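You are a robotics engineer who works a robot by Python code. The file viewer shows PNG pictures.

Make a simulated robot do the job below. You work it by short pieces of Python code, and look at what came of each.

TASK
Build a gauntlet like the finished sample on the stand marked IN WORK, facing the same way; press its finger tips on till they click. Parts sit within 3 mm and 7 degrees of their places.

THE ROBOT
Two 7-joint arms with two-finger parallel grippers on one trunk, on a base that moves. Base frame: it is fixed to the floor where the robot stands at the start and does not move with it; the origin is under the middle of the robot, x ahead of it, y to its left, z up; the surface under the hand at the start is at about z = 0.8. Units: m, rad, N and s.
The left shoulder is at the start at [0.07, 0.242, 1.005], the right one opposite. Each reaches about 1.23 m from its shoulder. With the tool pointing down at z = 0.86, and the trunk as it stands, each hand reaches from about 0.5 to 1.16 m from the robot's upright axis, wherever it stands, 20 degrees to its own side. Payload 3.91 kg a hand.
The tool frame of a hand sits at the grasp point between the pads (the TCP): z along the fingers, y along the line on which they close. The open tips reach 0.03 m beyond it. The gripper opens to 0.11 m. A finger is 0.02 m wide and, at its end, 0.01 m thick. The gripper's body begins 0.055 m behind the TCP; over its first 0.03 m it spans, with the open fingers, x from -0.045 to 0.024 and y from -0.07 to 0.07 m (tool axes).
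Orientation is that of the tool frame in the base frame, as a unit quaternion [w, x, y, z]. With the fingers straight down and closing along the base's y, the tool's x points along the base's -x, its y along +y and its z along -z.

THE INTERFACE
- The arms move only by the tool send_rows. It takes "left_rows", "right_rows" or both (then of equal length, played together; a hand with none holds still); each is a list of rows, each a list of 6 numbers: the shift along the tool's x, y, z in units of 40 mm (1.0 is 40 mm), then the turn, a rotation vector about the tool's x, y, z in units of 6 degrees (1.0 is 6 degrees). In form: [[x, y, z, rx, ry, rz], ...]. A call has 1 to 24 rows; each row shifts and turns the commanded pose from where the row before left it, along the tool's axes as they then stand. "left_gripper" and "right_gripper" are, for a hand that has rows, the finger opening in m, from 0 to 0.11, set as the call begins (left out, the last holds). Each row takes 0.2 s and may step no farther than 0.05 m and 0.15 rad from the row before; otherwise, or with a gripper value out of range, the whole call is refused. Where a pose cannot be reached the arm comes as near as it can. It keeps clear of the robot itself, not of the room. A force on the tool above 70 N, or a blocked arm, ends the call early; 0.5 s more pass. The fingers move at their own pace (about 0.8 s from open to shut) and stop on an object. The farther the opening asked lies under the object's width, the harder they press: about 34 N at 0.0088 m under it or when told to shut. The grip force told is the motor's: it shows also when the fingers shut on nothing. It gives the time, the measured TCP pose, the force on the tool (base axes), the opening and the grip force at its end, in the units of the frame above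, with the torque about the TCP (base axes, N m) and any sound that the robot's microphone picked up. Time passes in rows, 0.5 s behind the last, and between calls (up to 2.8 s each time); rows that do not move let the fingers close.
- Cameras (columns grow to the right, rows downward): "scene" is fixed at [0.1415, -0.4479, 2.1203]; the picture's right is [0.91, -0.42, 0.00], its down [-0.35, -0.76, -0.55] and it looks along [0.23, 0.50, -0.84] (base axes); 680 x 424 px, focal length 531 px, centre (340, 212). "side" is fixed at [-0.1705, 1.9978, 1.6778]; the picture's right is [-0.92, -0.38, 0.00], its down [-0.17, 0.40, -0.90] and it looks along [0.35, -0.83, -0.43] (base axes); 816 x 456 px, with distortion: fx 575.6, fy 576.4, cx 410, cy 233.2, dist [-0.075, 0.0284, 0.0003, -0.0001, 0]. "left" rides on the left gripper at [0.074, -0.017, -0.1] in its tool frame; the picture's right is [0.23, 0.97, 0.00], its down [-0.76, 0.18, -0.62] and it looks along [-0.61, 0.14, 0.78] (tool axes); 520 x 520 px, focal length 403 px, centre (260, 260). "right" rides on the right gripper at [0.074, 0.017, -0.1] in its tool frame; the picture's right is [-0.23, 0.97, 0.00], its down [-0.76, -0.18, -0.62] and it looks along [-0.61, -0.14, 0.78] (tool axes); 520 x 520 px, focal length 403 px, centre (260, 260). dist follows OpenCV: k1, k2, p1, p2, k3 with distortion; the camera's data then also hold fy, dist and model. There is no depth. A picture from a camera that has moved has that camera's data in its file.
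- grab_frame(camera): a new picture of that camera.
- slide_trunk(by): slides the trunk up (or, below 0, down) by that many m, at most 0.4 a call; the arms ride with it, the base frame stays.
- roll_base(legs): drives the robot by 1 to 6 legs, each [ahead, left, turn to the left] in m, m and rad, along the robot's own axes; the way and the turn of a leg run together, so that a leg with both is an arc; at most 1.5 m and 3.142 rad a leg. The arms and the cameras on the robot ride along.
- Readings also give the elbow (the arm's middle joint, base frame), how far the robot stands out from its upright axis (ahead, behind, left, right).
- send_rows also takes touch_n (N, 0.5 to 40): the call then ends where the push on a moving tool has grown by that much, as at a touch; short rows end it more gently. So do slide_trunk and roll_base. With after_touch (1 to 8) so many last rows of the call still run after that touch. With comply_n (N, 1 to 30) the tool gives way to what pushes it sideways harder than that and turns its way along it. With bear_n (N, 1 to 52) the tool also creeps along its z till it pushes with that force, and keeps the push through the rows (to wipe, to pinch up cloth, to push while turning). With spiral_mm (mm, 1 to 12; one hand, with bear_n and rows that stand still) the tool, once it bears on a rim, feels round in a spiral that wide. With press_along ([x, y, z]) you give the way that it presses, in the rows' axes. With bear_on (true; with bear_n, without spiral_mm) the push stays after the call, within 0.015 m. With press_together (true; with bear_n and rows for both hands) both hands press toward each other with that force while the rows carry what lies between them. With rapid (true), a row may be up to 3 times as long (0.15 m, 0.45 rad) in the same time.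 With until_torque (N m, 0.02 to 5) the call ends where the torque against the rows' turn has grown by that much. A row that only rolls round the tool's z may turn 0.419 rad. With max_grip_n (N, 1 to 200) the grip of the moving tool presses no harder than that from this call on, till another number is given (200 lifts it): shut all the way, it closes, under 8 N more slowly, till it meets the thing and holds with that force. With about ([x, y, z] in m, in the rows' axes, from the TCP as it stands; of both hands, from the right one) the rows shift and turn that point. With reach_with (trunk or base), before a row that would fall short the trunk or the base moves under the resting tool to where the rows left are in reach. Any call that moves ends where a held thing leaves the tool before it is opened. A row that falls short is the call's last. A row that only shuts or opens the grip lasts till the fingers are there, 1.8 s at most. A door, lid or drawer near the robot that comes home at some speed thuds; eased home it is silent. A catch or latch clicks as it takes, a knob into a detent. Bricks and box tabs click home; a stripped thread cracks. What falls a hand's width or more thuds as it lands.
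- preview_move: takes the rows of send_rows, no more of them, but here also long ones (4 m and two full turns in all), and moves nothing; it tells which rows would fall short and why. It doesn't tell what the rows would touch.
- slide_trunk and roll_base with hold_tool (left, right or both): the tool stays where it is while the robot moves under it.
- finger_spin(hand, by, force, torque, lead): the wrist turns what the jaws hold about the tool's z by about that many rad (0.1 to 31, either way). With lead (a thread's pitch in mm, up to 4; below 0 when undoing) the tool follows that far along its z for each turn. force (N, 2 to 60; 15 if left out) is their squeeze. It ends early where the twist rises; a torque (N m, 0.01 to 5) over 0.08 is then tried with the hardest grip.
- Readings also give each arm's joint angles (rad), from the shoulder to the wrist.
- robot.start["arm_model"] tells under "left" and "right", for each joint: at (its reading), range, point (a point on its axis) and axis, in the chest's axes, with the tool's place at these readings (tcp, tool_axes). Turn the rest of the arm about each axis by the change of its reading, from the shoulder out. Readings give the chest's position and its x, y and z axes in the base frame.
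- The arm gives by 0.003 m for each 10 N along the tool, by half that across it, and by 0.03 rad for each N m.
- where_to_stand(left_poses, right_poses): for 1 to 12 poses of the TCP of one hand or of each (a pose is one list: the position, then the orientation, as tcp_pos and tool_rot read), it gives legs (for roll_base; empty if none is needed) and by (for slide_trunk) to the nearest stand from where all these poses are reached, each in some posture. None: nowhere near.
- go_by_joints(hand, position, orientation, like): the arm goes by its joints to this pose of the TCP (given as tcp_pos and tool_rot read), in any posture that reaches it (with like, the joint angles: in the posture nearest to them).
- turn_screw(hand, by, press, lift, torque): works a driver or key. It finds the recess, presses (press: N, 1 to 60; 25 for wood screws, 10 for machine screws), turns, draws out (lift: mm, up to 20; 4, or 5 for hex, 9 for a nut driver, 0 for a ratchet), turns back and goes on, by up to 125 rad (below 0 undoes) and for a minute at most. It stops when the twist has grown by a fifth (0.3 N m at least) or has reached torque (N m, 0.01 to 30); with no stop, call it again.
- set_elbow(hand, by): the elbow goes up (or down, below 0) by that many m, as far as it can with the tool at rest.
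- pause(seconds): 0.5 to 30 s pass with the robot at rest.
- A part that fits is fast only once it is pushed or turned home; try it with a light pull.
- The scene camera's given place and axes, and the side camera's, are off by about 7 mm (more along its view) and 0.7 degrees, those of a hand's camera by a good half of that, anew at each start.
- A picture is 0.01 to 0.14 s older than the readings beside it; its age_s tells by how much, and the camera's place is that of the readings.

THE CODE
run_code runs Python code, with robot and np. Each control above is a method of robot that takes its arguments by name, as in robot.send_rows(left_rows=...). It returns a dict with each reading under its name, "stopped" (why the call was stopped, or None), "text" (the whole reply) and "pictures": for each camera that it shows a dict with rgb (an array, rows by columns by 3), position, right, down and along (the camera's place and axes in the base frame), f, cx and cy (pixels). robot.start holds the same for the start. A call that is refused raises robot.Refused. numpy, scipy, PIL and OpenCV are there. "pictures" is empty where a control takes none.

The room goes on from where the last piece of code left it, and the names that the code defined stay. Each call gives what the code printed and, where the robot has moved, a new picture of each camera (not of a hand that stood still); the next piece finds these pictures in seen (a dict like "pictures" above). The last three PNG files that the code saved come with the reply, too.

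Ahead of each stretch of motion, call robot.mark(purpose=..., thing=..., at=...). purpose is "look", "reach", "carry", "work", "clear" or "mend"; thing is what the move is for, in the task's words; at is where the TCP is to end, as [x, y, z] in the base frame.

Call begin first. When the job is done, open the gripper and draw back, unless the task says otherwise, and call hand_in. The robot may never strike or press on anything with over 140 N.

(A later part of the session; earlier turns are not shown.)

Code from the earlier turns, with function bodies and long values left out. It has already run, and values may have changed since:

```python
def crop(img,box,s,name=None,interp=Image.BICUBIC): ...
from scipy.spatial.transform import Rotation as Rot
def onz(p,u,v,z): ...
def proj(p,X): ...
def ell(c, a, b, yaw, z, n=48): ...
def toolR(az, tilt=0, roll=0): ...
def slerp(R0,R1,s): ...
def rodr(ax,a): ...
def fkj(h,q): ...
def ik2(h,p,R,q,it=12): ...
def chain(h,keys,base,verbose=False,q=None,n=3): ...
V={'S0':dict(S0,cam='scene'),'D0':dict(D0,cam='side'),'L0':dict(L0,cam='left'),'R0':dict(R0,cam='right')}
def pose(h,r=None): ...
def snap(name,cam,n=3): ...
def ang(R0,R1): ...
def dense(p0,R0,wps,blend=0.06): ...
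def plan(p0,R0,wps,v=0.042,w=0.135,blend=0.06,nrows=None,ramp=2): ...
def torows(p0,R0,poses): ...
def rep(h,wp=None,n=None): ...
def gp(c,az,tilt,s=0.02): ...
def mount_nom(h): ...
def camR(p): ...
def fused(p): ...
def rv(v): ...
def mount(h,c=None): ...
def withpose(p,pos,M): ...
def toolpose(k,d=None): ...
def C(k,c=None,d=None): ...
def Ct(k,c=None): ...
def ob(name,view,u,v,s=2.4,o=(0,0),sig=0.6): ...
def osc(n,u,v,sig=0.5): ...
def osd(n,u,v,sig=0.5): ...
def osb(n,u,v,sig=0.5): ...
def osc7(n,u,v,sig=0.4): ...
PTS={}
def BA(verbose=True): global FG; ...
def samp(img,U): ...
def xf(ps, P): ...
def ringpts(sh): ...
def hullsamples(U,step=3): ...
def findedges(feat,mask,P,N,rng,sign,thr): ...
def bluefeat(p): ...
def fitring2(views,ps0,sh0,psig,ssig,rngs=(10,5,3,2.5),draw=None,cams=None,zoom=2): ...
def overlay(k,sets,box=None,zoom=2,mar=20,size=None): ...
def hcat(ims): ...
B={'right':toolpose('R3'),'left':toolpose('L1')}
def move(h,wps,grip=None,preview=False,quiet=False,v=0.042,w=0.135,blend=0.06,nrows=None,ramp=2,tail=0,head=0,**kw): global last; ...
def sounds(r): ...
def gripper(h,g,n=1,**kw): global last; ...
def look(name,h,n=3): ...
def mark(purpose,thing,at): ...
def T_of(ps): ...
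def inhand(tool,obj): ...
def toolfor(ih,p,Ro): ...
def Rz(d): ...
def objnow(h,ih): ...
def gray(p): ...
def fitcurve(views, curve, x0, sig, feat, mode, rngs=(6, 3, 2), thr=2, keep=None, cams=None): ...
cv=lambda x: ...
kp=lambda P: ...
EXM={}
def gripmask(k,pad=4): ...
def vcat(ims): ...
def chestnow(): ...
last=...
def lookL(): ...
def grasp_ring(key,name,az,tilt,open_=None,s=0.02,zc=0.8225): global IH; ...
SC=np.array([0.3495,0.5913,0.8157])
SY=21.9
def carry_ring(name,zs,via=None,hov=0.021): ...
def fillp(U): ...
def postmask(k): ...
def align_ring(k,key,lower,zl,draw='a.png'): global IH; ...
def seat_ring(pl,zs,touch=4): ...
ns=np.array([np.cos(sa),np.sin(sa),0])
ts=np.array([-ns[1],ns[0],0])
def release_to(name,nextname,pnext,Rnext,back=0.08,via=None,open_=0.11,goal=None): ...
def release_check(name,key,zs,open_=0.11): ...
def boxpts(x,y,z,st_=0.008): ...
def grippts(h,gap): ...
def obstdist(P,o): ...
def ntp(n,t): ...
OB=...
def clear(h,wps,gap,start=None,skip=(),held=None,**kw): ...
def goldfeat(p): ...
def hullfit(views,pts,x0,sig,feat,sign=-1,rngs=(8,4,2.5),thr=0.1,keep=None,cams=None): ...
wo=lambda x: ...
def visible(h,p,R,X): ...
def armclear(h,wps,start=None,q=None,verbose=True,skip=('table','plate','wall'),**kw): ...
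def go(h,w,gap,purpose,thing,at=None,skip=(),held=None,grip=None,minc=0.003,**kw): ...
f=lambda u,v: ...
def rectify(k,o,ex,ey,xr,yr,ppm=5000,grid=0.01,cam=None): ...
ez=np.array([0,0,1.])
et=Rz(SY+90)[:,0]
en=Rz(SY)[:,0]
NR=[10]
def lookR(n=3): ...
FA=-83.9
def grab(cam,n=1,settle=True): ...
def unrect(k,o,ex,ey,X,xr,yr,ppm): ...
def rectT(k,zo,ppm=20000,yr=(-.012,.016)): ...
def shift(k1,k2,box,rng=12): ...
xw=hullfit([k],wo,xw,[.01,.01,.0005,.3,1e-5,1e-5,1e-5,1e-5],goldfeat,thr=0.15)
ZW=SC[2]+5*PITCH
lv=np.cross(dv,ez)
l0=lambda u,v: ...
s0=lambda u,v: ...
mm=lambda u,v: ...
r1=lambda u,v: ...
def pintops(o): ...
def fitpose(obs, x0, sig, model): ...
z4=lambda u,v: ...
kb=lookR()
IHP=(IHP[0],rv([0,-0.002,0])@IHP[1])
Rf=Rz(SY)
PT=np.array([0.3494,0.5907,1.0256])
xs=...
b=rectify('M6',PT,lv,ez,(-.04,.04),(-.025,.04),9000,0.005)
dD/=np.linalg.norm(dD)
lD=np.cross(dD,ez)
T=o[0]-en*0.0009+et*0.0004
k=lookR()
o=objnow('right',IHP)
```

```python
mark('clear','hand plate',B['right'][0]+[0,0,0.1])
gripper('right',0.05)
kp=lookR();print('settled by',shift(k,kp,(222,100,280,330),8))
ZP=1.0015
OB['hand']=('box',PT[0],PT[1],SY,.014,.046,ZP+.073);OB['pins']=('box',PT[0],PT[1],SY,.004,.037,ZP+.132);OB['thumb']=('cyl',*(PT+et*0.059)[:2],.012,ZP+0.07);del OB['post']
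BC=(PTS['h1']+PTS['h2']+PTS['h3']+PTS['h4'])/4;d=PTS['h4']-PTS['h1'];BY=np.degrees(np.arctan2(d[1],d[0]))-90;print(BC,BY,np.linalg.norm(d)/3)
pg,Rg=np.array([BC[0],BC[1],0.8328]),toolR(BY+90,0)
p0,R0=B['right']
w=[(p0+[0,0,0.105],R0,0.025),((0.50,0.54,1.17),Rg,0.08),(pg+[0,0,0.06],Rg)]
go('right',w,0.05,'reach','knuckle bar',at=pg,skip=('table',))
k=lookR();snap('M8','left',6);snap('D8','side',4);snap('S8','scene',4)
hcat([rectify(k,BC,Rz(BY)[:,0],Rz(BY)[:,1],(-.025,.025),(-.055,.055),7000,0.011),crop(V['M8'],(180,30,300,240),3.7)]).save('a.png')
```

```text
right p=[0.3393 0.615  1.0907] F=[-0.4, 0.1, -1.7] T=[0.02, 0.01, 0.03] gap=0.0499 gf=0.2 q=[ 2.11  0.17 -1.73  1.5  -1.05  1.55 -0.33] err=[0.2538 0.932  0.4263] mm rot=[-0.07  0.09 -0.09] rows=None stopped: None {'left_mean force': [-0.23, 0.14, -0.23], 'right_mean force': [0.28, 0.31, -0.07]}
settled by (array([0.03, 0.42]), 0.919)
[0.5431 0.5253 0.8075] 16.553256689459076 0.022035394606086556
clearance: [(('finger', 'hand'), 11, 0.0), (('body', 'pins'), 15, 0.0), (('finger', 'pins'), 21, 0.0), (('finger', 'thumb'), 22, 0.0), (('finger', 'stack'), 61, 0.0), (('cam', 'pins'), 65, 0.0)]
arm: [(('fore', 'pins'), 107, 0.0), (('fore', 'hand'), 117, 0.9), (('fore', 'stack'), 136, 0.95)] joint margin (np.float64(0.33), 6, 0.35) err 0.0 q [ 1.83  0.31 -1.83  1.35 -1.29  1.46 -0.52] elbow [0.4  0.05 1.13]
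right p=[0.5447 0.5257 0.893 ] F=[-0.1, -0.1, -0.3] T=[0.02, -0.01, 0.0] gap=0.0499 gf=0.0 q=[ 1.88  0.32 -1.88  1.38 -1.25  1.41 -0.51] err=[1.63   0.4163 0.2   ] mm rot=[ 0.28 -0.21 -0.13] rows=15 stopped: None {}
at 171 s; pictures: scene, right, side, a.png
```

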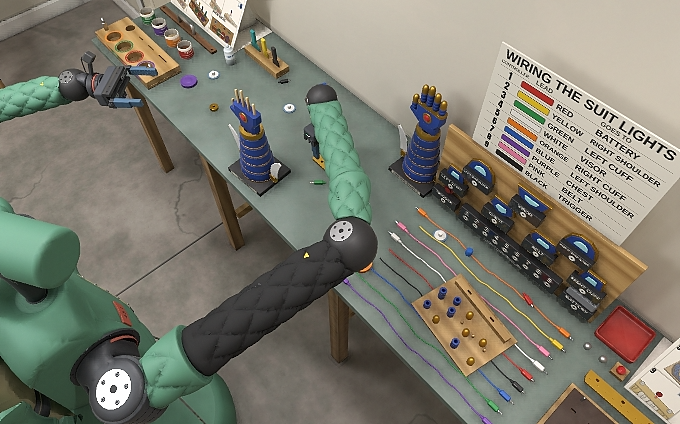

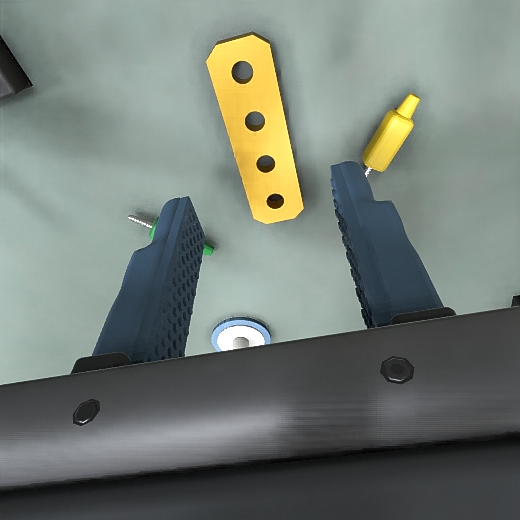

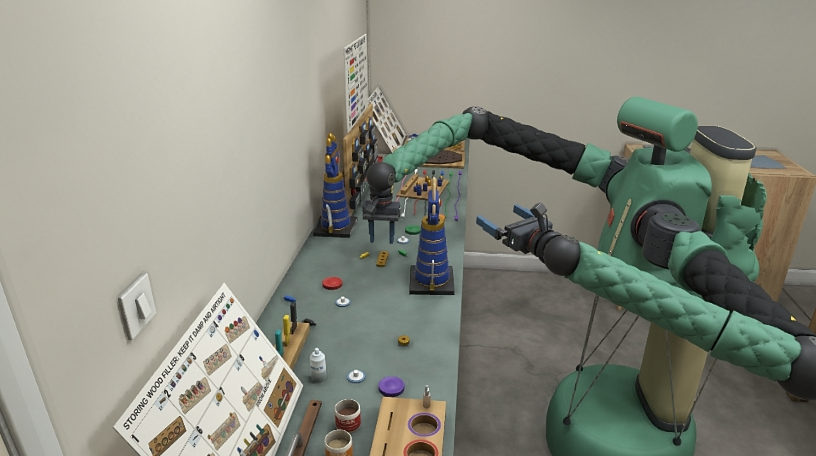

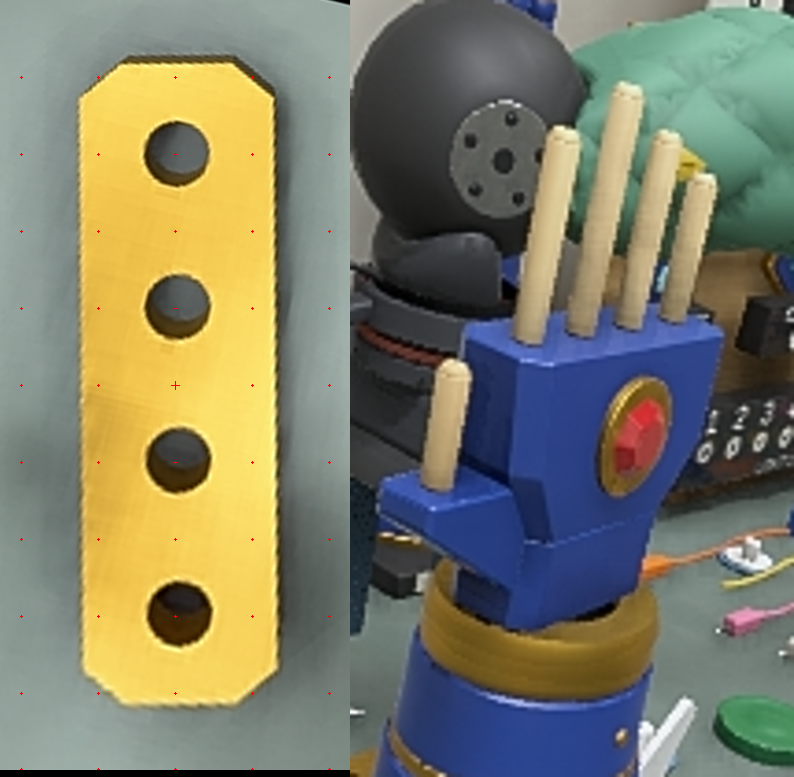

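```python
BC=BC+Rz(BY)@[0.0005,0.0002,0];BY+=0.37
pg,Rg=np.array([BC[0],BC[1],0.8326]),toolR(BY+90,0)
move('right',[(pg+[0,0,0.025],Rg,0.01),(pg,Rg)],v=0.014,grip=0.044,tail=1)
assert not last['stopped'] and np.linalg.norm(last['right_ft_force'])<5
gripper('right',0.0,max_grip_n=20)
kb=lookR();tp=toolpose(kb)
O=np.r_[tp[0][:2],BC[2]];print(tp[1].T@(O-tp[0]))
hcat([rectify(kb,O,tp[1][:,1],tp[1][:,0],(-.025,.025),(-.055,.055),8000,0.011),crop(V[kb],(200,80,340,300),4)]).save('a.png')
```

```text
right p=[0.543  0.5255 0.8328] F=[-0.5, 1.1, 0.1] T=[-0.01, 0.01, -0.02] gap=0.0443 gf=0.1 q=[ 1.82  0.32 -1.91  1.4  -1.3   1.36 -0.5 ] err=[-0.4923 -0.1179  0.2   ] mm rot=[-0.07 -0.09 -0.09] rows=8 stopped: None {}
right p=[0.5426 0.5259 0.8332] F=[-0.2, 0.0, -0.3] T=[-0.01, -0.03, 0.0] gap=0.027 gf=19.6 q=[ 1.82  0.32 -1.91  1.4  -1.29  1.36 -0.51] err=[-0.8923  0.2821  0.6   ] mm rot=[-0.23 -0.12 -0.09] rows=None stopped: None {'left_mean force': [0.19, -0.07, -0.01], 'right_mean force': [0.0, 0.07, 0.31]}
[ 0.0001 -0.      0.0255]
at 174 s; pictures: scene, right, side, a.png
```

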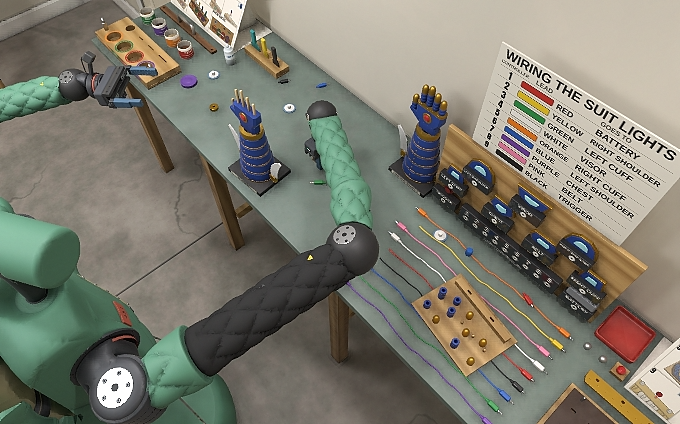

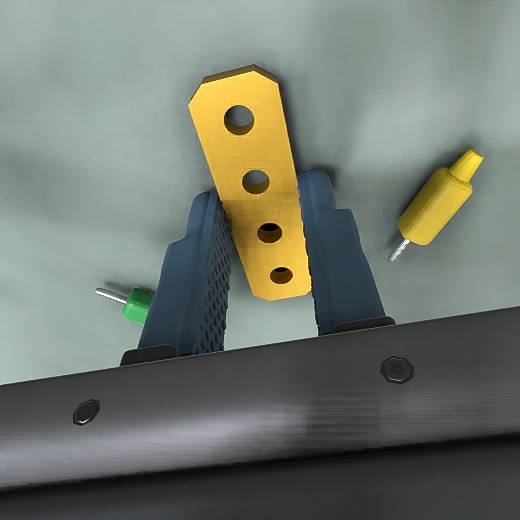

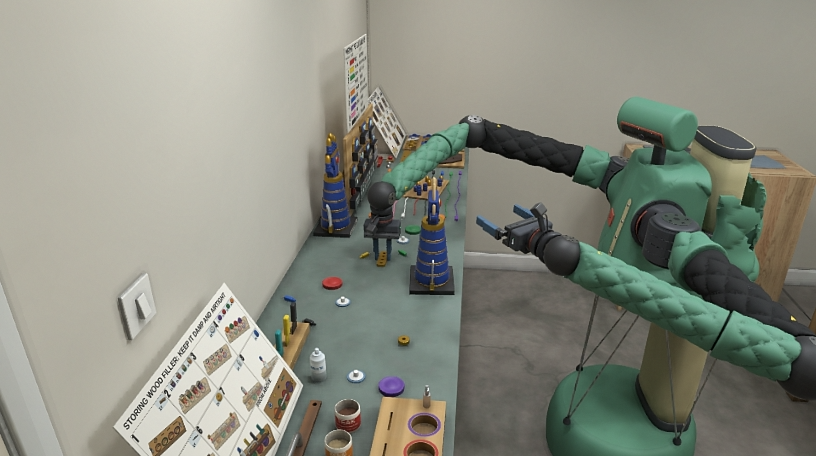

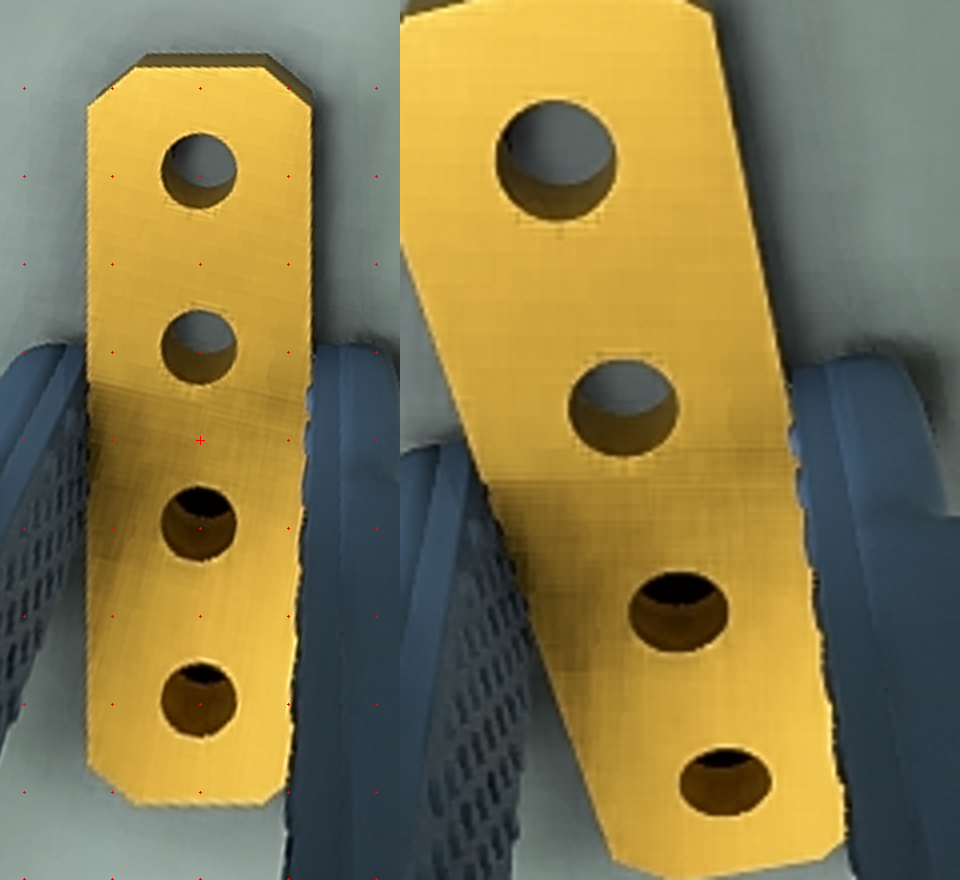

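```python
IHB=(np.array([0.0007,-0.0001,0.0315]),tp[1].T@Rz(BY))   # origin: middle of the bar's underside
IHB=(IHB[0],np.array([[0,1.,0],[1,0,0],[0,0,-1]]))
PIN={'index':(0.033,.121),'middle':(0.011,.131),'ring':(-0.011,.121),'little':(-0.033,.111),'thumb':(0.059,.0695)}
PM=np.array([[0,t,z] for t,z in PIN.values()])
bpts=boxpts((-.014,.014),(-.046,.046),(0,.006))@IHB[1].T+IHB[0]
o=objnow('right',IHB);top=np.r_[PT[:2],ZP+0.131]
w=[(*toolfor(IHB,o[0]+[0,0,0.05],o[1]),0.04),(*toolfor(IHB,top+en*0.09-et*0.08+[0,0,0.02],Rf),0.06),toolfor(IHB,top+en*0.022-et*0.04+[0,0,0.014],Rf)]
go('right',w,0.027,'carry','knuckle bar',at=toolfor(IHB,[PT[0],PT[1],ZP+0.073],Rf)[0],held=bpts,skip=('table',),v=0.036)
k=lookR();print(shift(kb,k,(222,100,275,200),5))
U=proj(C(k),xf(np.r_[PT[:2],ZP,np.radians(SY),0,0],PM))
hcat([overlay(k,[U],box=np.array([130,0,290,200]),zoom=4),overlay('M8',[proj(C('M8'),xf(np.r_[PT[:2],ZP,np.radians(SY),0,0],PM))],box=np.array([195,45,290,145]),zoom=6)]).save('a.png')
```

```text
clearance: [(('held', 'pins'), 14, 0.98), (('finger', 'pins'), 14, 0.98), (('body', 'pins'), 52, 0.6), (('body', 'hand'), 54, 0.47), (('held', 'hand'), 72, 0.98), (('finger', 'hand'), 74, 0.98)]
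arm: [(('fore', 'pins'), 108, 0.29), (('fore', 'hand'), 111, 0.18), (('fore', 'stack'), 120, 0.0)] joint margin (np.float64(0.31), 6, 0.76) err 0.0 q [ 2.18  0.23 -1.74  1.4  -0.99  1.66 -0.45] elbow [0.32 0.07 1.3 ]
right p=[0.3846 0.5609 1.1794] F=[0.2, -0.7, 0.2] T=[-0.02, -0.04, -0.02] gap=0.027 gf=19.2 q=[ 2.17  0.25 -1.7   1.42 -1.    1.68 -0.44] err=[-0.4858 -0.2801  1.4   ] mm rot=[-0.03  0.16 -0.14] rows=14 stopped: None {}
(array([-0.07,  0.08]), 0.812)
at 177 s; pictures: scene, right, side, a.png
```

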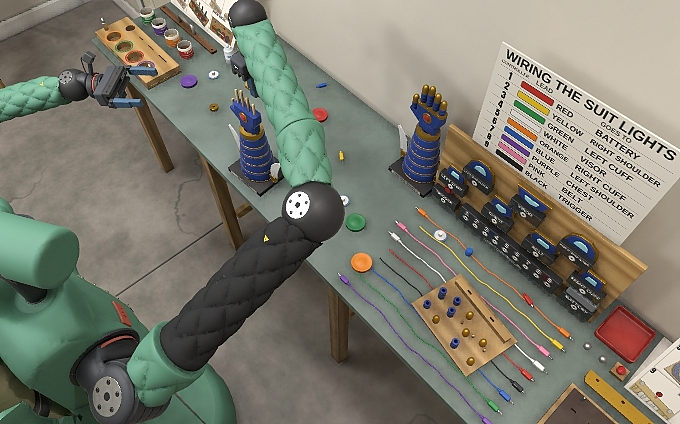

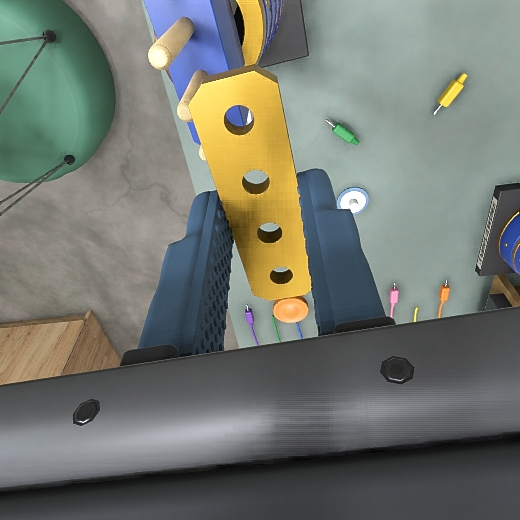

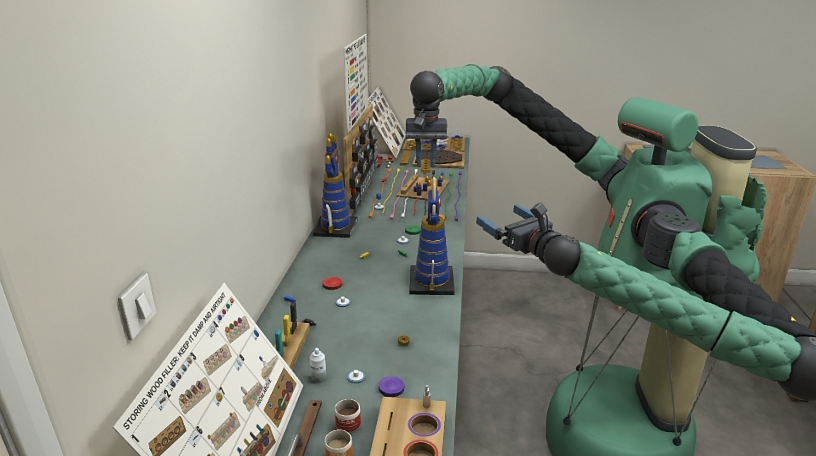

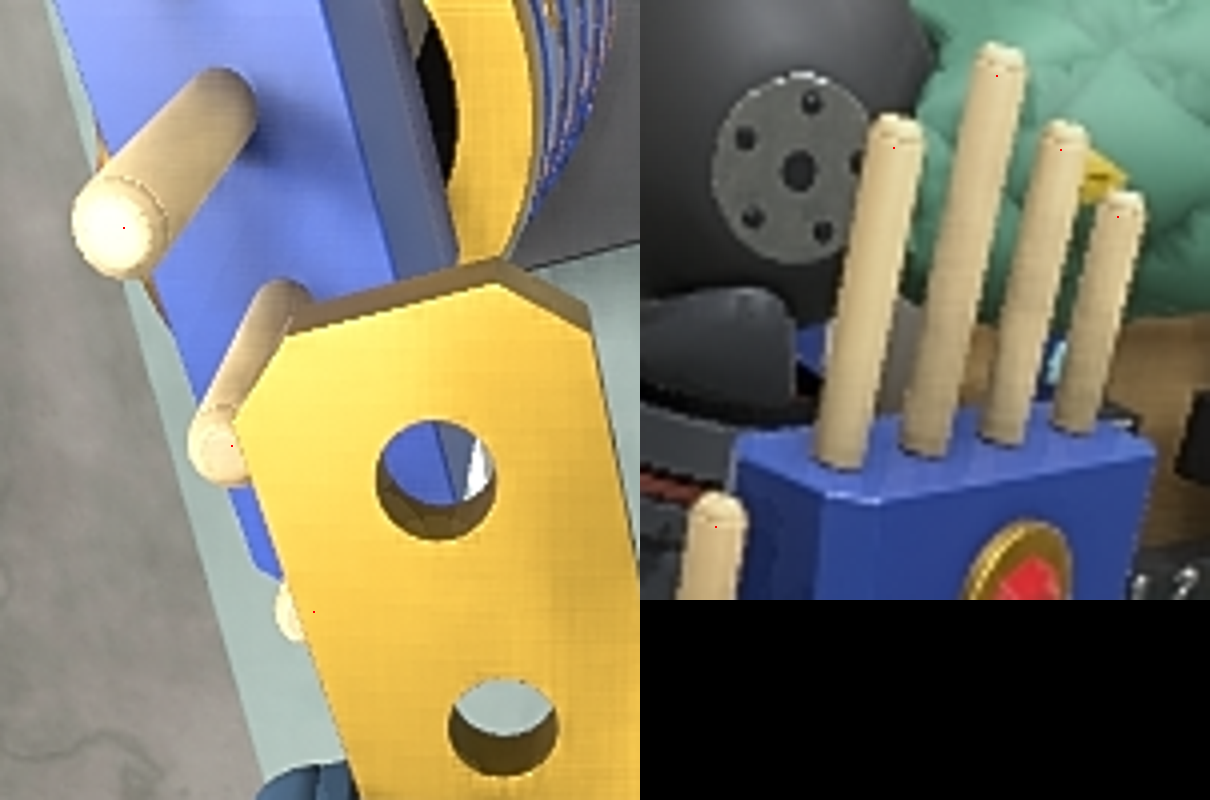

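```python
c=C(k);z4=lambda u,v:np.array([130+u/4,v/4])
PM2=np.r_[PM,PM*[1,1,0]+[0,0,0.073]]
hp=fitpose([(c,1,z4(114,234)),(c,2,z4(222,453)),(c,6,z4(220,106)),(c,7,z4(284,313))],np.r_[PT[:2],1.003,np.radians(SY),0,0],[.003,.003,.0008,.015,.006,.006],PM2)
print((xf(hp,PM)-np.r_[PT[:2],0])@Rz(SY))
a=rectify('M8',np.r_[PT[:2],1.0013]-en*0.015,-et,ez,(-.07,.05),(-.03,.15),4000,0.01)
b=rectify('M',np.r_[PTS['smid'][:2]-ts[:2]*0.011,1.0013]-ns*0.015,-ts,ez,(-.07,.05),(-.03,.15),4000,0.01)
hcat([a,b]).save('a.png')
print([shift('M','M8',bx,8) for bx in((340,222,365,242),(275,216,310,240),(290,30,330,50))])
```

```text
pose [0.3489 0.5906 1.0031] [21.6   0.04 -0.05] res [-0.1 -0.   0.2 -0.   0.1  0.2 -0.1 -0.1]
[[-0.0004  0.033   1.1241]
 [-0.0005  0.011   1.1341]
 [-0.0006 -0.011   1.1241]
 [-0.0007 -0.033   1.1141]
 [-0.0002  0.0591  1.0726]]
[(array([ 0.55, -0.06]), 0.96), (array([ 0.54, -0.12]), 0.931), (array([ 0.15, -0.46]), 0.565)]
at 177 s; pictures: a.png
```

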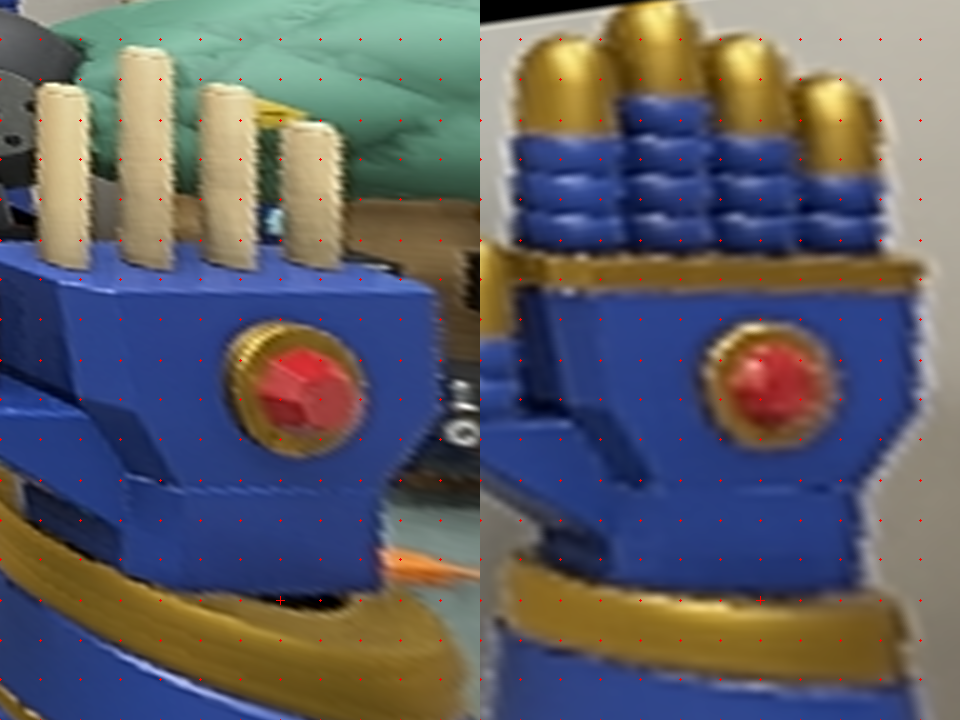

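```python
HPOSE=hp.copy();Rf=Rz(21.7);T=hp[:3].copy()
move('right',[(*toolfor(IHB,T+[0,0,0.141],Rf),0.005),toolfor(IHB,T+[0,0,0.134],Rf)],v=0.014,tail=1)
k=lookR();snap('M9','left',4);o=objnow('right',IHB);print((o[0]-T)@Rf)
U=proj(C(k),xf(np.r_[o[0][:2],T[2],np.radians(21.7),0,0],np.r_[PM2,[[-.008,.0455,.073],[.008,.0455,.073]]]))
hcat([overlay(k,[U],box=np.array([190,0,330,200]),zoom=4),crop(V['M9'],(195,25,300,145),6)]).save('a.png')
```

```text
right p=[0.3497 0.5887 1.1658] F=[-0.4, 0.4, -0.2] T=[0.01, 0.01, -0.01] gap=0.027 gf=19.2 q=[ 2.16  0.2  -1.69  1.44 -1.    1.65 -0.37] err=[ 0.4006 -1.2891 -2.8085] mm rot=[-0.03  0.16  0.06] rows=7 stopped: None {}
[ 0.0001 -0.0022  0.1315]
at 178 s; pictures: scene, right, side, a.png
```

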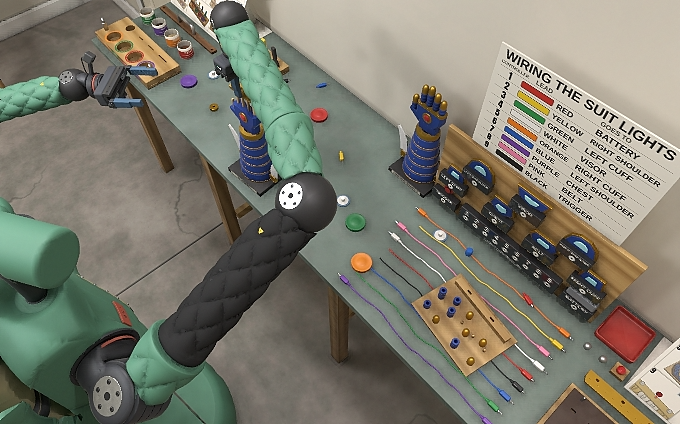

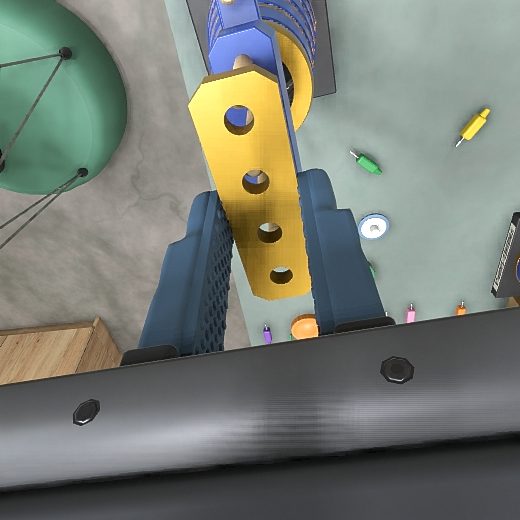

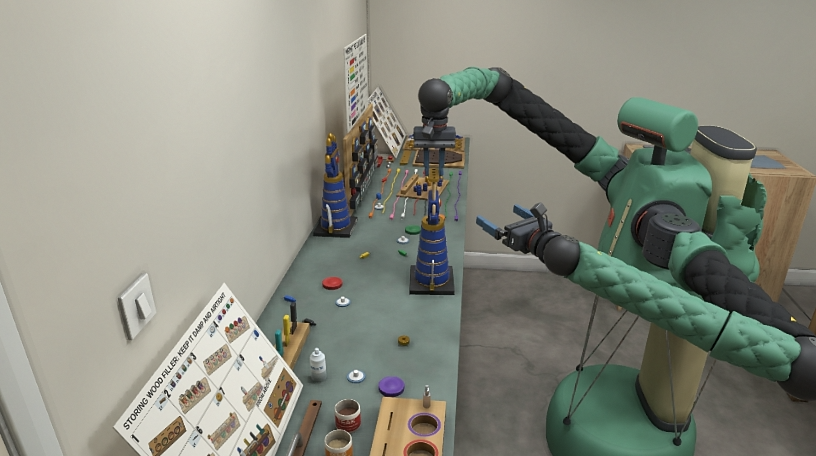

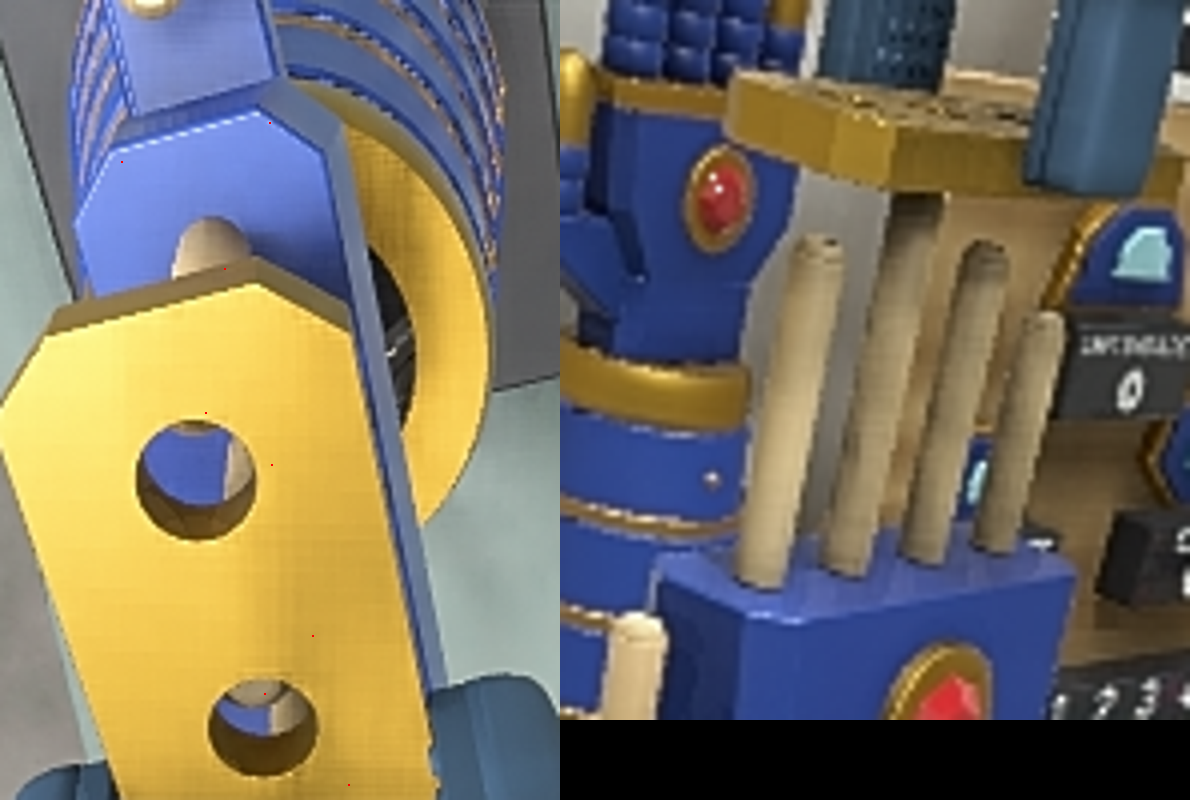

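```python
c=C(k);z4=lambda u,v:np.array([190+u/4,v/4])
PM3=np.r_[PM2,[[-.008,.0453,.0735],[.008,.0453,.0735]]]
hp=fitpose([(c,10,z4(112,152)),(c,11,z4(258,110)),(c,1,z4(255,676))],np.r_[o[0][:2],T[2],np.radians(21.7),0,0],[.004,.004,.001,.004,.002,.002],PM3)
T=hp[:3];print((o[0]-T)@Rf)
mark('work','knuckle bar',toolfor(IHB,T+[0,0,0.073],Rf)[0])
move('right',[(*toolfor(IHB,T*[1,1,0]+[0,0,o[0][2]+0.0005],Rf),0.0001),(*toolfor(IHB,T+[0,0,0.128],Rf),0.0001),toolfor(IHB,T+[0,0,0.069],Rf)],v=0.005,touch_n=3)
k=lookR();snap('M10','left',3);o=objnow('right',IHB);print((o[0]-T)@Rf)
hcat([crop(V[k],(190,60,330,300),3),crop(V['M10'],(195,45,300,165),6)]).save('a.png')
```

```text
pose [0.3486 0.5897 1.0023] [21.84 -0.03  0.03] res [-0.1 -0.3  0.4  0.1 -0.2  0.2]
[ 0.0007 -0.0014  0.1322]
right p=[0.3492 0.592  1.1097] F=[0.9, -0.1, 0.4] T=[-0.07, 0.0, 0.01] gap=0.027 gf=19.3 q=[ 2.12  0.21 -1.72  1.51 -1.04  1.57 -0.33] err=[0.2002 2.9556 6.8608] mm rot=[ 0.22  0.13 -0.35] rows=16 stopped: stopped in row 16 (right hand): the force on the tool changed by as much as was asked; the commanded pose now lies on the row's line, as far along as the tool got {'stopped in row 16 (right hand)': "the force on the tool changed by as much as was asked; the commanded pose now lies on the row's line, as far along as the tool got"}
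[0.0017 0.002  0.076 ]
at 182 s; pictures: scene, right, side, a.png
```

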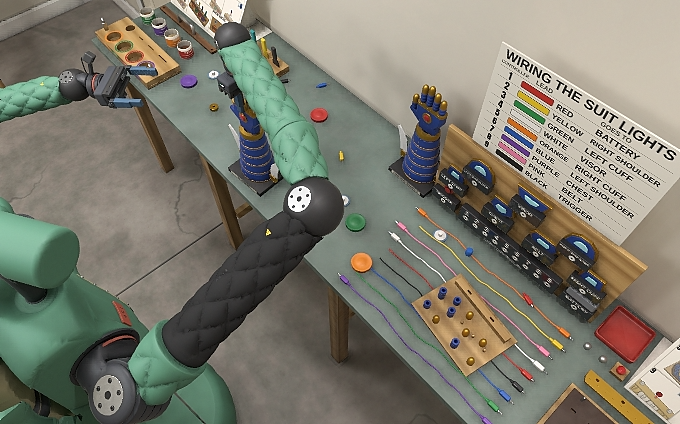

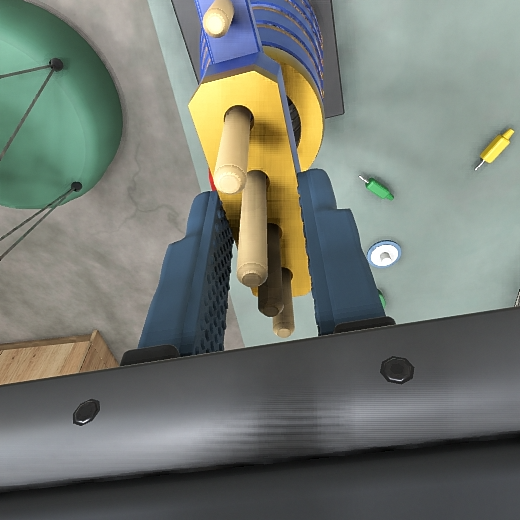

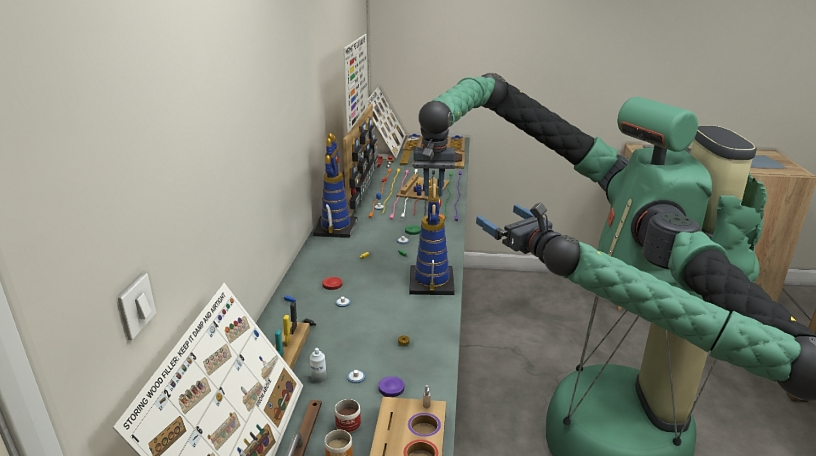

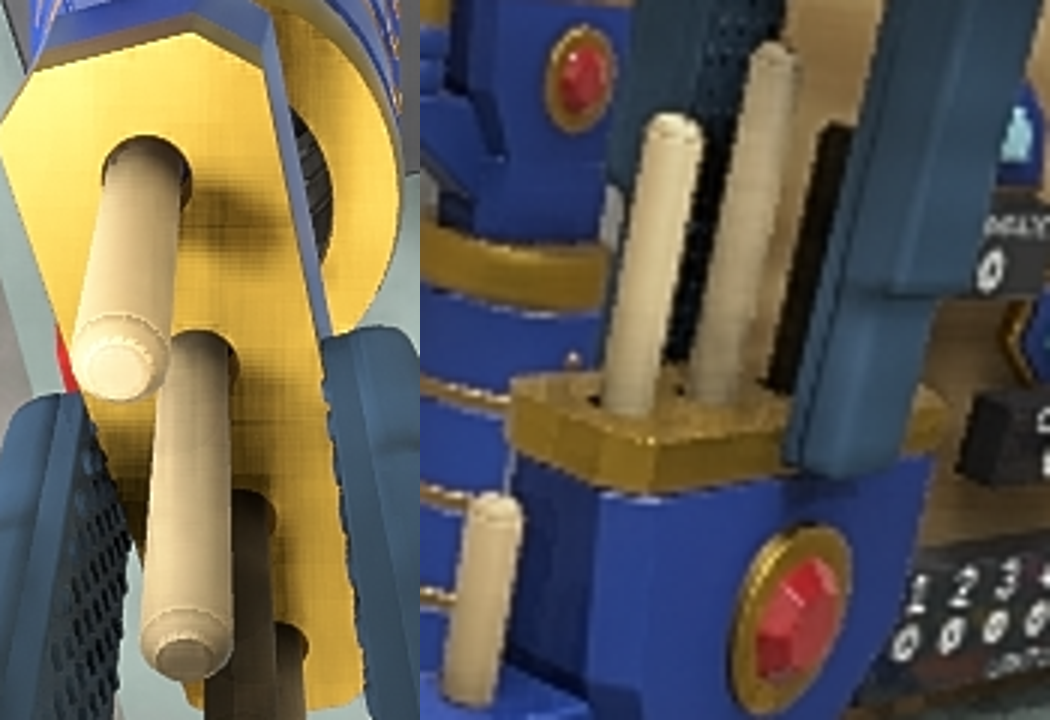

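```python
kbar=k
ZTR=0.8075
def tipprof(r,h,hc):
    zs=np.r_[0,hc,hc+(h-hc)*np.sin(np.linspace(0.25,1.45,6))];rs=np.r_[r,r,r*np.cos(np.linspace(0.25,1.45,6))]
    return np.concatenate([ell((0,0),a,a,0,z,24) for a,z in zip(rs,zs)])
def satfeat(p):
    a=p['avg'].astype(float);return (1-a[...,2]/(a[...,0]+10))*2
c=C('R10');TIP={}
for n,(u,v) in dict(A=(172,154),B=(299,187),C=(253,231),D=(286,272),E=(224,297)).items():
    X=onz(c,u,v,ZTR+0.011);vs=['R10']+[x for x in('R11','R12') if gripmask(x,14)[tuple(np.clip(proj(C(x),X)[0][::-1].astype(int),0,519))]==0 and proj(C(x),X)[0].min()>15]
    x=hullfit(vs,lambda x:tipprof(x[3],x[4],x[5])+x[:3],np.r_[X[:2],ZTR,.0088,.024,.013],[.005,.005,.0003,.001,.003,.003],satfeat,thr=0.1,rngs=(6,3,2));TIP[n]=x;print(n,vs,x)
PEG=[onz(c,60+u/2.6,v/2.6,ZTR+0.005) for u,v in((497,352),(525,503),(548,629),(566,738))];print(PEG)
rectify('R10',[0.64,-0.11,ZTR+0.011],np.array([0,-1.,0]),np.array([1.,0,0]),(-.11,.13),(-.08,.08),3500,0.02).save('a.png')
```

```text
n [42, 45] med 0.22
A ['R10', 'R11'] [ 0.5919 -0.0765  0.8075  0.0089  0.0255  0.0131]
n [40, 40, 60] med 0.49
B ['R10', 'R11', 'R12'] [ 0.6763 -0.1059  0.8075  0.0091  0.0244  0.0124]
n [38, 59] med 0.24
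C ['R10', 'R12'] [ 0.6416 -0.1413  0.8075  0.0091  0.025   0.0122]
n [36] med 0.05
D ['R10'] [ 0.6665 -0.1823  0.8075  0.009   0.0254  0.013 ]
n [35, 45] med 0.03
E ['R10', 'R12'] [ 0.6121 -0.2093  0.8075  0.009   0.0259  0.012 ]
[array([ 0.6453, -0.0678,  0.8125]), array([ 0.6501, -0.1112,  0.8125]), array([ 0.6548, -0.1549,  0.8125]), array([ 0.659 , -0.1999,  0.8125])]
at 182 s; pictures: a.png
```

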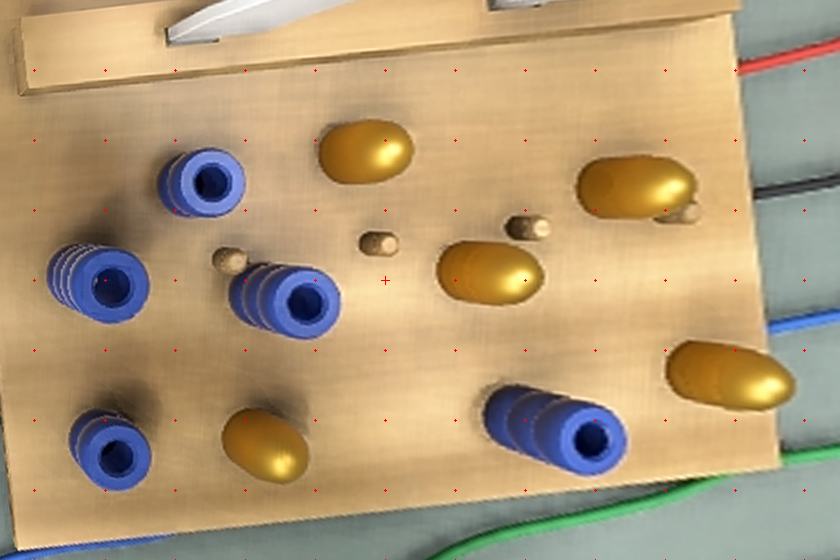

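```python
ITEM={n:dict(kind='s',xy=PTS['slv'+n][:2].copy(),h=h) for n,h in(('S1',.02),('S2',.02),('M1',.03),('M2',.03),('L',.04))}
ITEM.update({n:dict(kind='t',xy=TIP[n][:2].copy(),h=.025) for n in TIP})
for n,it in ITEM.items(): OB['i'+n]=('cyl',*it['xy'],.009,ZTR+it['h'])
for i,p_ in enumerate(PEG): OB['peg%d'%i]=('cyl',p_[0],p_[1],.003,ZTR+.011)
OB['rackT']=('box',0.7145,-0.105,FA,.1,.0103,.8275)
def slvprof(h,r=0.009): return np.concatenate([ell((0,0),a,a,0,z,24) for a,z in((r-.001,0),(r,.003),(r,h-.003),(r-.001,h))])
def prof(n): return slvprof(ITEM[n]['h']) if ITEM[n]['kind']=='s' else tipprof(.009,.025,.0127)
def gripz(n):   # height of the finger tips over the part's base
    return {.02:.0105,.03:.017,.04:.026}[ITEM[n]['h']] if ITEM[n]['kind']=='s' else 0.0055
def bestaz(n,gap=0.03,dx=0):
    G=grippts('right',gap)['finger'];out=[]
    for az in range(40,171,5):
        R=toolR(az,0);P=G@R.T+np.r_[ITEM[n]['xy'],ZTR+gripz(n)+0.03]+R[:,0]*dx
        d=min(obstdist(P,o).min() for k_,o in OB.items() if k_!='i'+n and (k_[0]=='i' or k_.startswith('peg') or k_=='rackT'))
        out.append((min(d,0.008)-abs(az-100)*2e-5,az,d))
    return max(out)[1:]
def partfit(k,n,xy,z,tool=False,draw=None,sig=.005):
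    P=prof(n);f=bluefeat if ITEM[n]['kind']=='s' else satfeat
    x=hullfit([k],lambda x:P+x[:3],np.r_[xy,z],[sig,sig,1e-5],f,thr=0.1,rngs=(9,4,2.5))
    if draw: overlay(k,[hullsamples(proj(C(k),P+x[:3]),3)[0]],size=360).save(draw)
    return x
def to_tray(n,name,lift,dx=0):
    az,d=bestaz(n,dx=dx);print('az',az,'clearance',round(d*1e3,1));Rg=toolR(az,0)
    pg=np.r_[ITEM[n]['xy'],ZTR+gripz(n)+0.03]+Rg[:,0]*dx;p0,R0=B['right']
    up=p0+[0,0,lift];far=up-et*0.14+en*0.02;far[2]=max(up[2],1.175)
    w=[(up,R0,0.02),(far,slerp(R0,Rg,0.2),0.1),(pg+[0,0,0.10],Rg,0.05),(pg+[0,0,0.042],Rg)]
    go('right',w,0.034,'reach',name,at=pg,skip=('table',),grip=0.032)
    k=lookR();x=partfit(k,n,ITEM[n]['xy'],ZTR,draw='a.png');print('seen at',x,(x[:2]-ITEM[n]['xy'])*1e3)
    assert np.linalg.norm(x[:2]-ITEM[n]['xy'])<0.005
    return np.r_[x[:2],pg[2]]+Rg[:,0]*dx,Rg
HPOSE=np.r_[0.3489,0.5906,1.003,np.radians(21.7),0,0];ZP=1.003
OB['hand']=('box',PT[0],PT[1],SY,.014,.046,ZP+.079);OB['thumb']=('cyl',*(PT+et*0.059)[:2],.004,ZP+0.07)
mark('clear','knuckle bar',B['right'][0]+[0,0,0.075])
gripper('right',0.04)
kr=lookR();crop(V[kr],(180,0,330,345),2.6,'b.png')
p0,R0=B['right'];move('right',[(p0+[0,0,0.001],R0)],quiet=True) if False else None
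pg,Rg=to_tray('S1','thumb sleeve (two bands)',0.075,dx=0.003)
```

```text
right p=[0.3476 0.5916 1.1081] F=[-0.6, 0.5, -0.2] T=[-0.03, 0.01, 0.0] gap=0.0402 gf=0.0 q=[ 2.12  0.21 -1.72  1.52 -1.04  1.57 -0.33] err=[-2.2929  0.1864 -1.7217] mm rot=[-0.09 -0.04 -0.03] rows=None stopped: None {'left_mean force': [0.2, -0.1, 0.34], 'right_mean force': [-0.24, -0.25, 0.11]}
az 120 clearance 8.1
clearance: [(('finger', 'hand'), 2, 0.0), (('finger', 'pins'), 12, 0.0), (('finger', 'iL'), 17, 0.99), (('finger', 'iS1'), 33, 0.99), (('body', 'pins'), 34, 0.0), (('finger', 'iA'), 36, 0.99)]
arm: [(('fore', 'pins'), 125, 0.0), (('fore', 'hand'), 175, 0.0), (('fore', 'iL'), 189, 0.97)] joint margin (np.float64(0.33), 6, 0.73) err 0.0 q [ 1.84  1.21 -1.77  1.75 -1.47  1.61 -1.21] elbow [ 0.25 -0.39  1.06]
right p=[ 0.5923 -0.0262  0.8922] F=[0.1, 0.9, -0.5] T=[0.01, 0.02, -0.01] gap=0.0323 gf=0.1 q=[ 1.96  1.21 -1.9   1.76 -1.44  1.57 -1.21] err=[2.3818 1.8687 2.2   ] mm rot=[ 0.24 -0.27  0.25] rows=22 stopped: None {}
n [59] med 1.2
seen at [ 0.5901 -0.0301  0.8075] [-1.2986  0.6052]
at 188 s; pictures: scene, right, side, b.png, a.png
```

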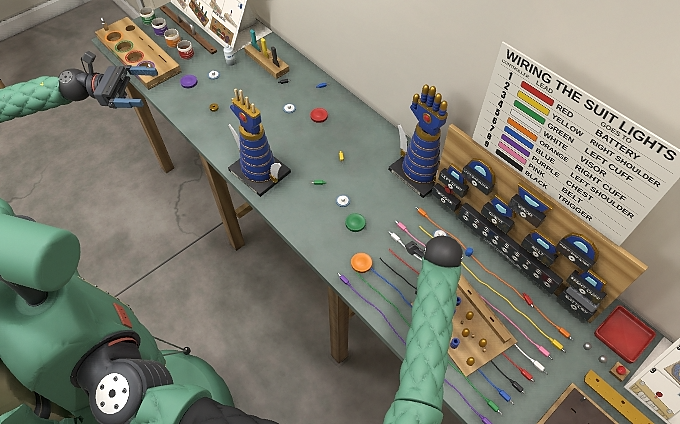

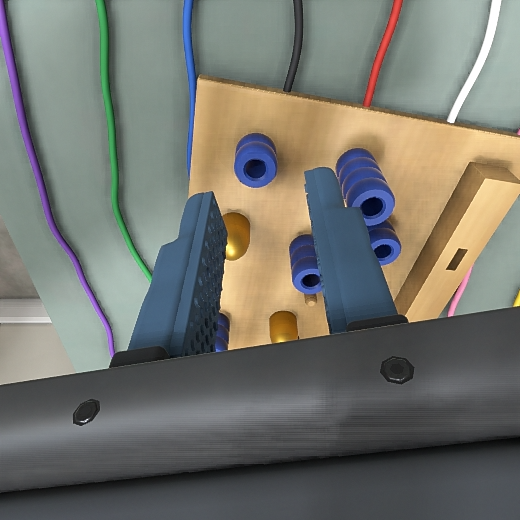

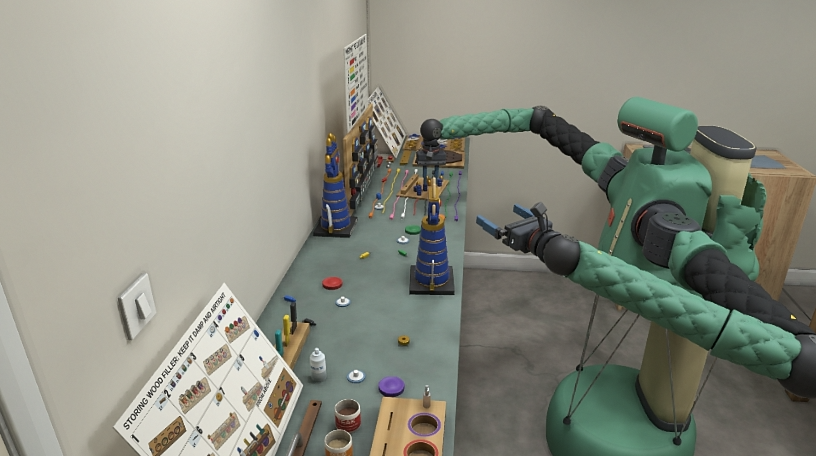

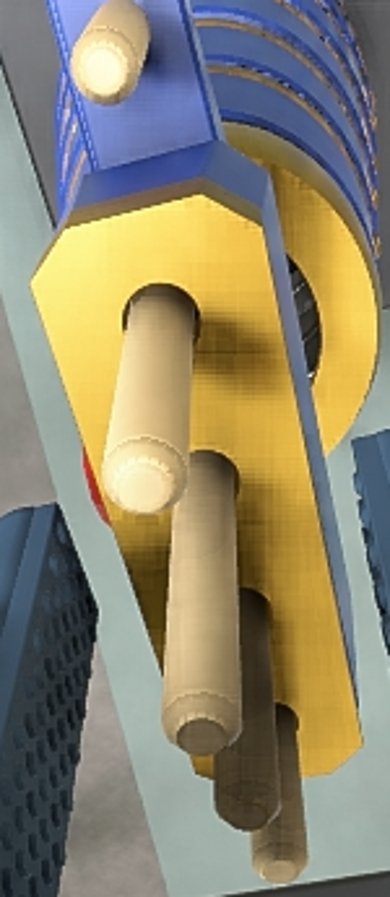

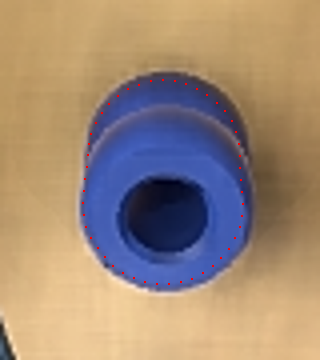

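```python
k='R%d'%NR[0]
x=hullfit([k],lambda x:slvprof(x[4],x[3])+x[:3],np.r_[pg[:2],ZTR,.0095,.02],[.005,.005,1e-5,.001,.002],bluefeat,thr=0.1,rngs=(9,4,2.5));print(x)
RSL=float(x[3])
def prof(n): return slvprof(ITEM[n]['h'],RSL) if ITEM[n]['kind']=='s' else tipprof(.009,.025,.0127)
def pick(n,pg,Rg,force=15):
    global IHS
    move('right',[(pg+[0,0,0.02],Rg,0.01),(pg,Rg)],v=0.012,tail=1)
    assert not last['stopped'] and np.linalg.norm(last['right_ft_force'])<4
    gripper('right',0.0,max_grip_n=force)
    assert abs(last['right_finger_gap']-0.018)<0.0025
    k=lookR();tp=toolpose(k)
    x=partfit(k,n,tp[0][:2],ZTR,draw='b.png')
    ih=tp[1].T@(x-tp[0]);print('in hand',ih*1e3,'tool tilt',np.degrees(tp[1][:2,2]).round(2))
    IHS=(ih*[1,0,1],tp[1].T@toolR(np.degrees(np.arctan2(tp[1][1,0],tp[1][0,0]))-90+90,0)@np.array([[0,1.,0],[1,0,0],[0,0,-1]]))
    return k
pg[:2]=x[:2]+Rg[:2,0]*0.003
kg=pick('S1',pg,Rg);print(IHS[1])
```

```text
n [63] med 0.03
[ 0.5904 -0.0299  0.8075  0.0097  0.0208]
right p=[ 0.5874 -0.0301  0.8453] F=[-0.3, 0.6, -0.1] T=[-0.03, 0.02, 0.03] gap=0.0323 gf=0.1 q=[ 1.92  1.22 -1.93  1.78 -1.47  1.51 -1.21] err=[-1.5499 -2.8398 -2.7   ] mm rot=[-0.36  0.07 -0.  ] rows=7 stopped: None {}
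right p=[ 0.5877 -0.0298  0.8455] F=[-0.7, -0.1, 1.2] T=[-0.03, 0.01, 0.03] gap=0.0176 gf=12.8 q=[ 1.92  1.22 -1.93  1.78 -1.47  1.51 -1.2 ] err=[-1.2499 -2.5398 -2.5   ] mm rot=[-0.36  0.07 -0.41] rows=None stopped: None {'left_mean force': [-0.06, 0.15, 0.12], 'right_mean force': [0.13, -0.19, 0.24]}
n [29] med 0.04
in hand [-2.5834  0.1049 38.4825] tool tilt [-0.1  -0.29]
[[-0.      1.     -0.0036]
 [ 1.     -0.     -0.004 ]
 [-0.004  -0.0036 -1.    ]]
at 191 s; pictures: scene, right, side, b.png
```

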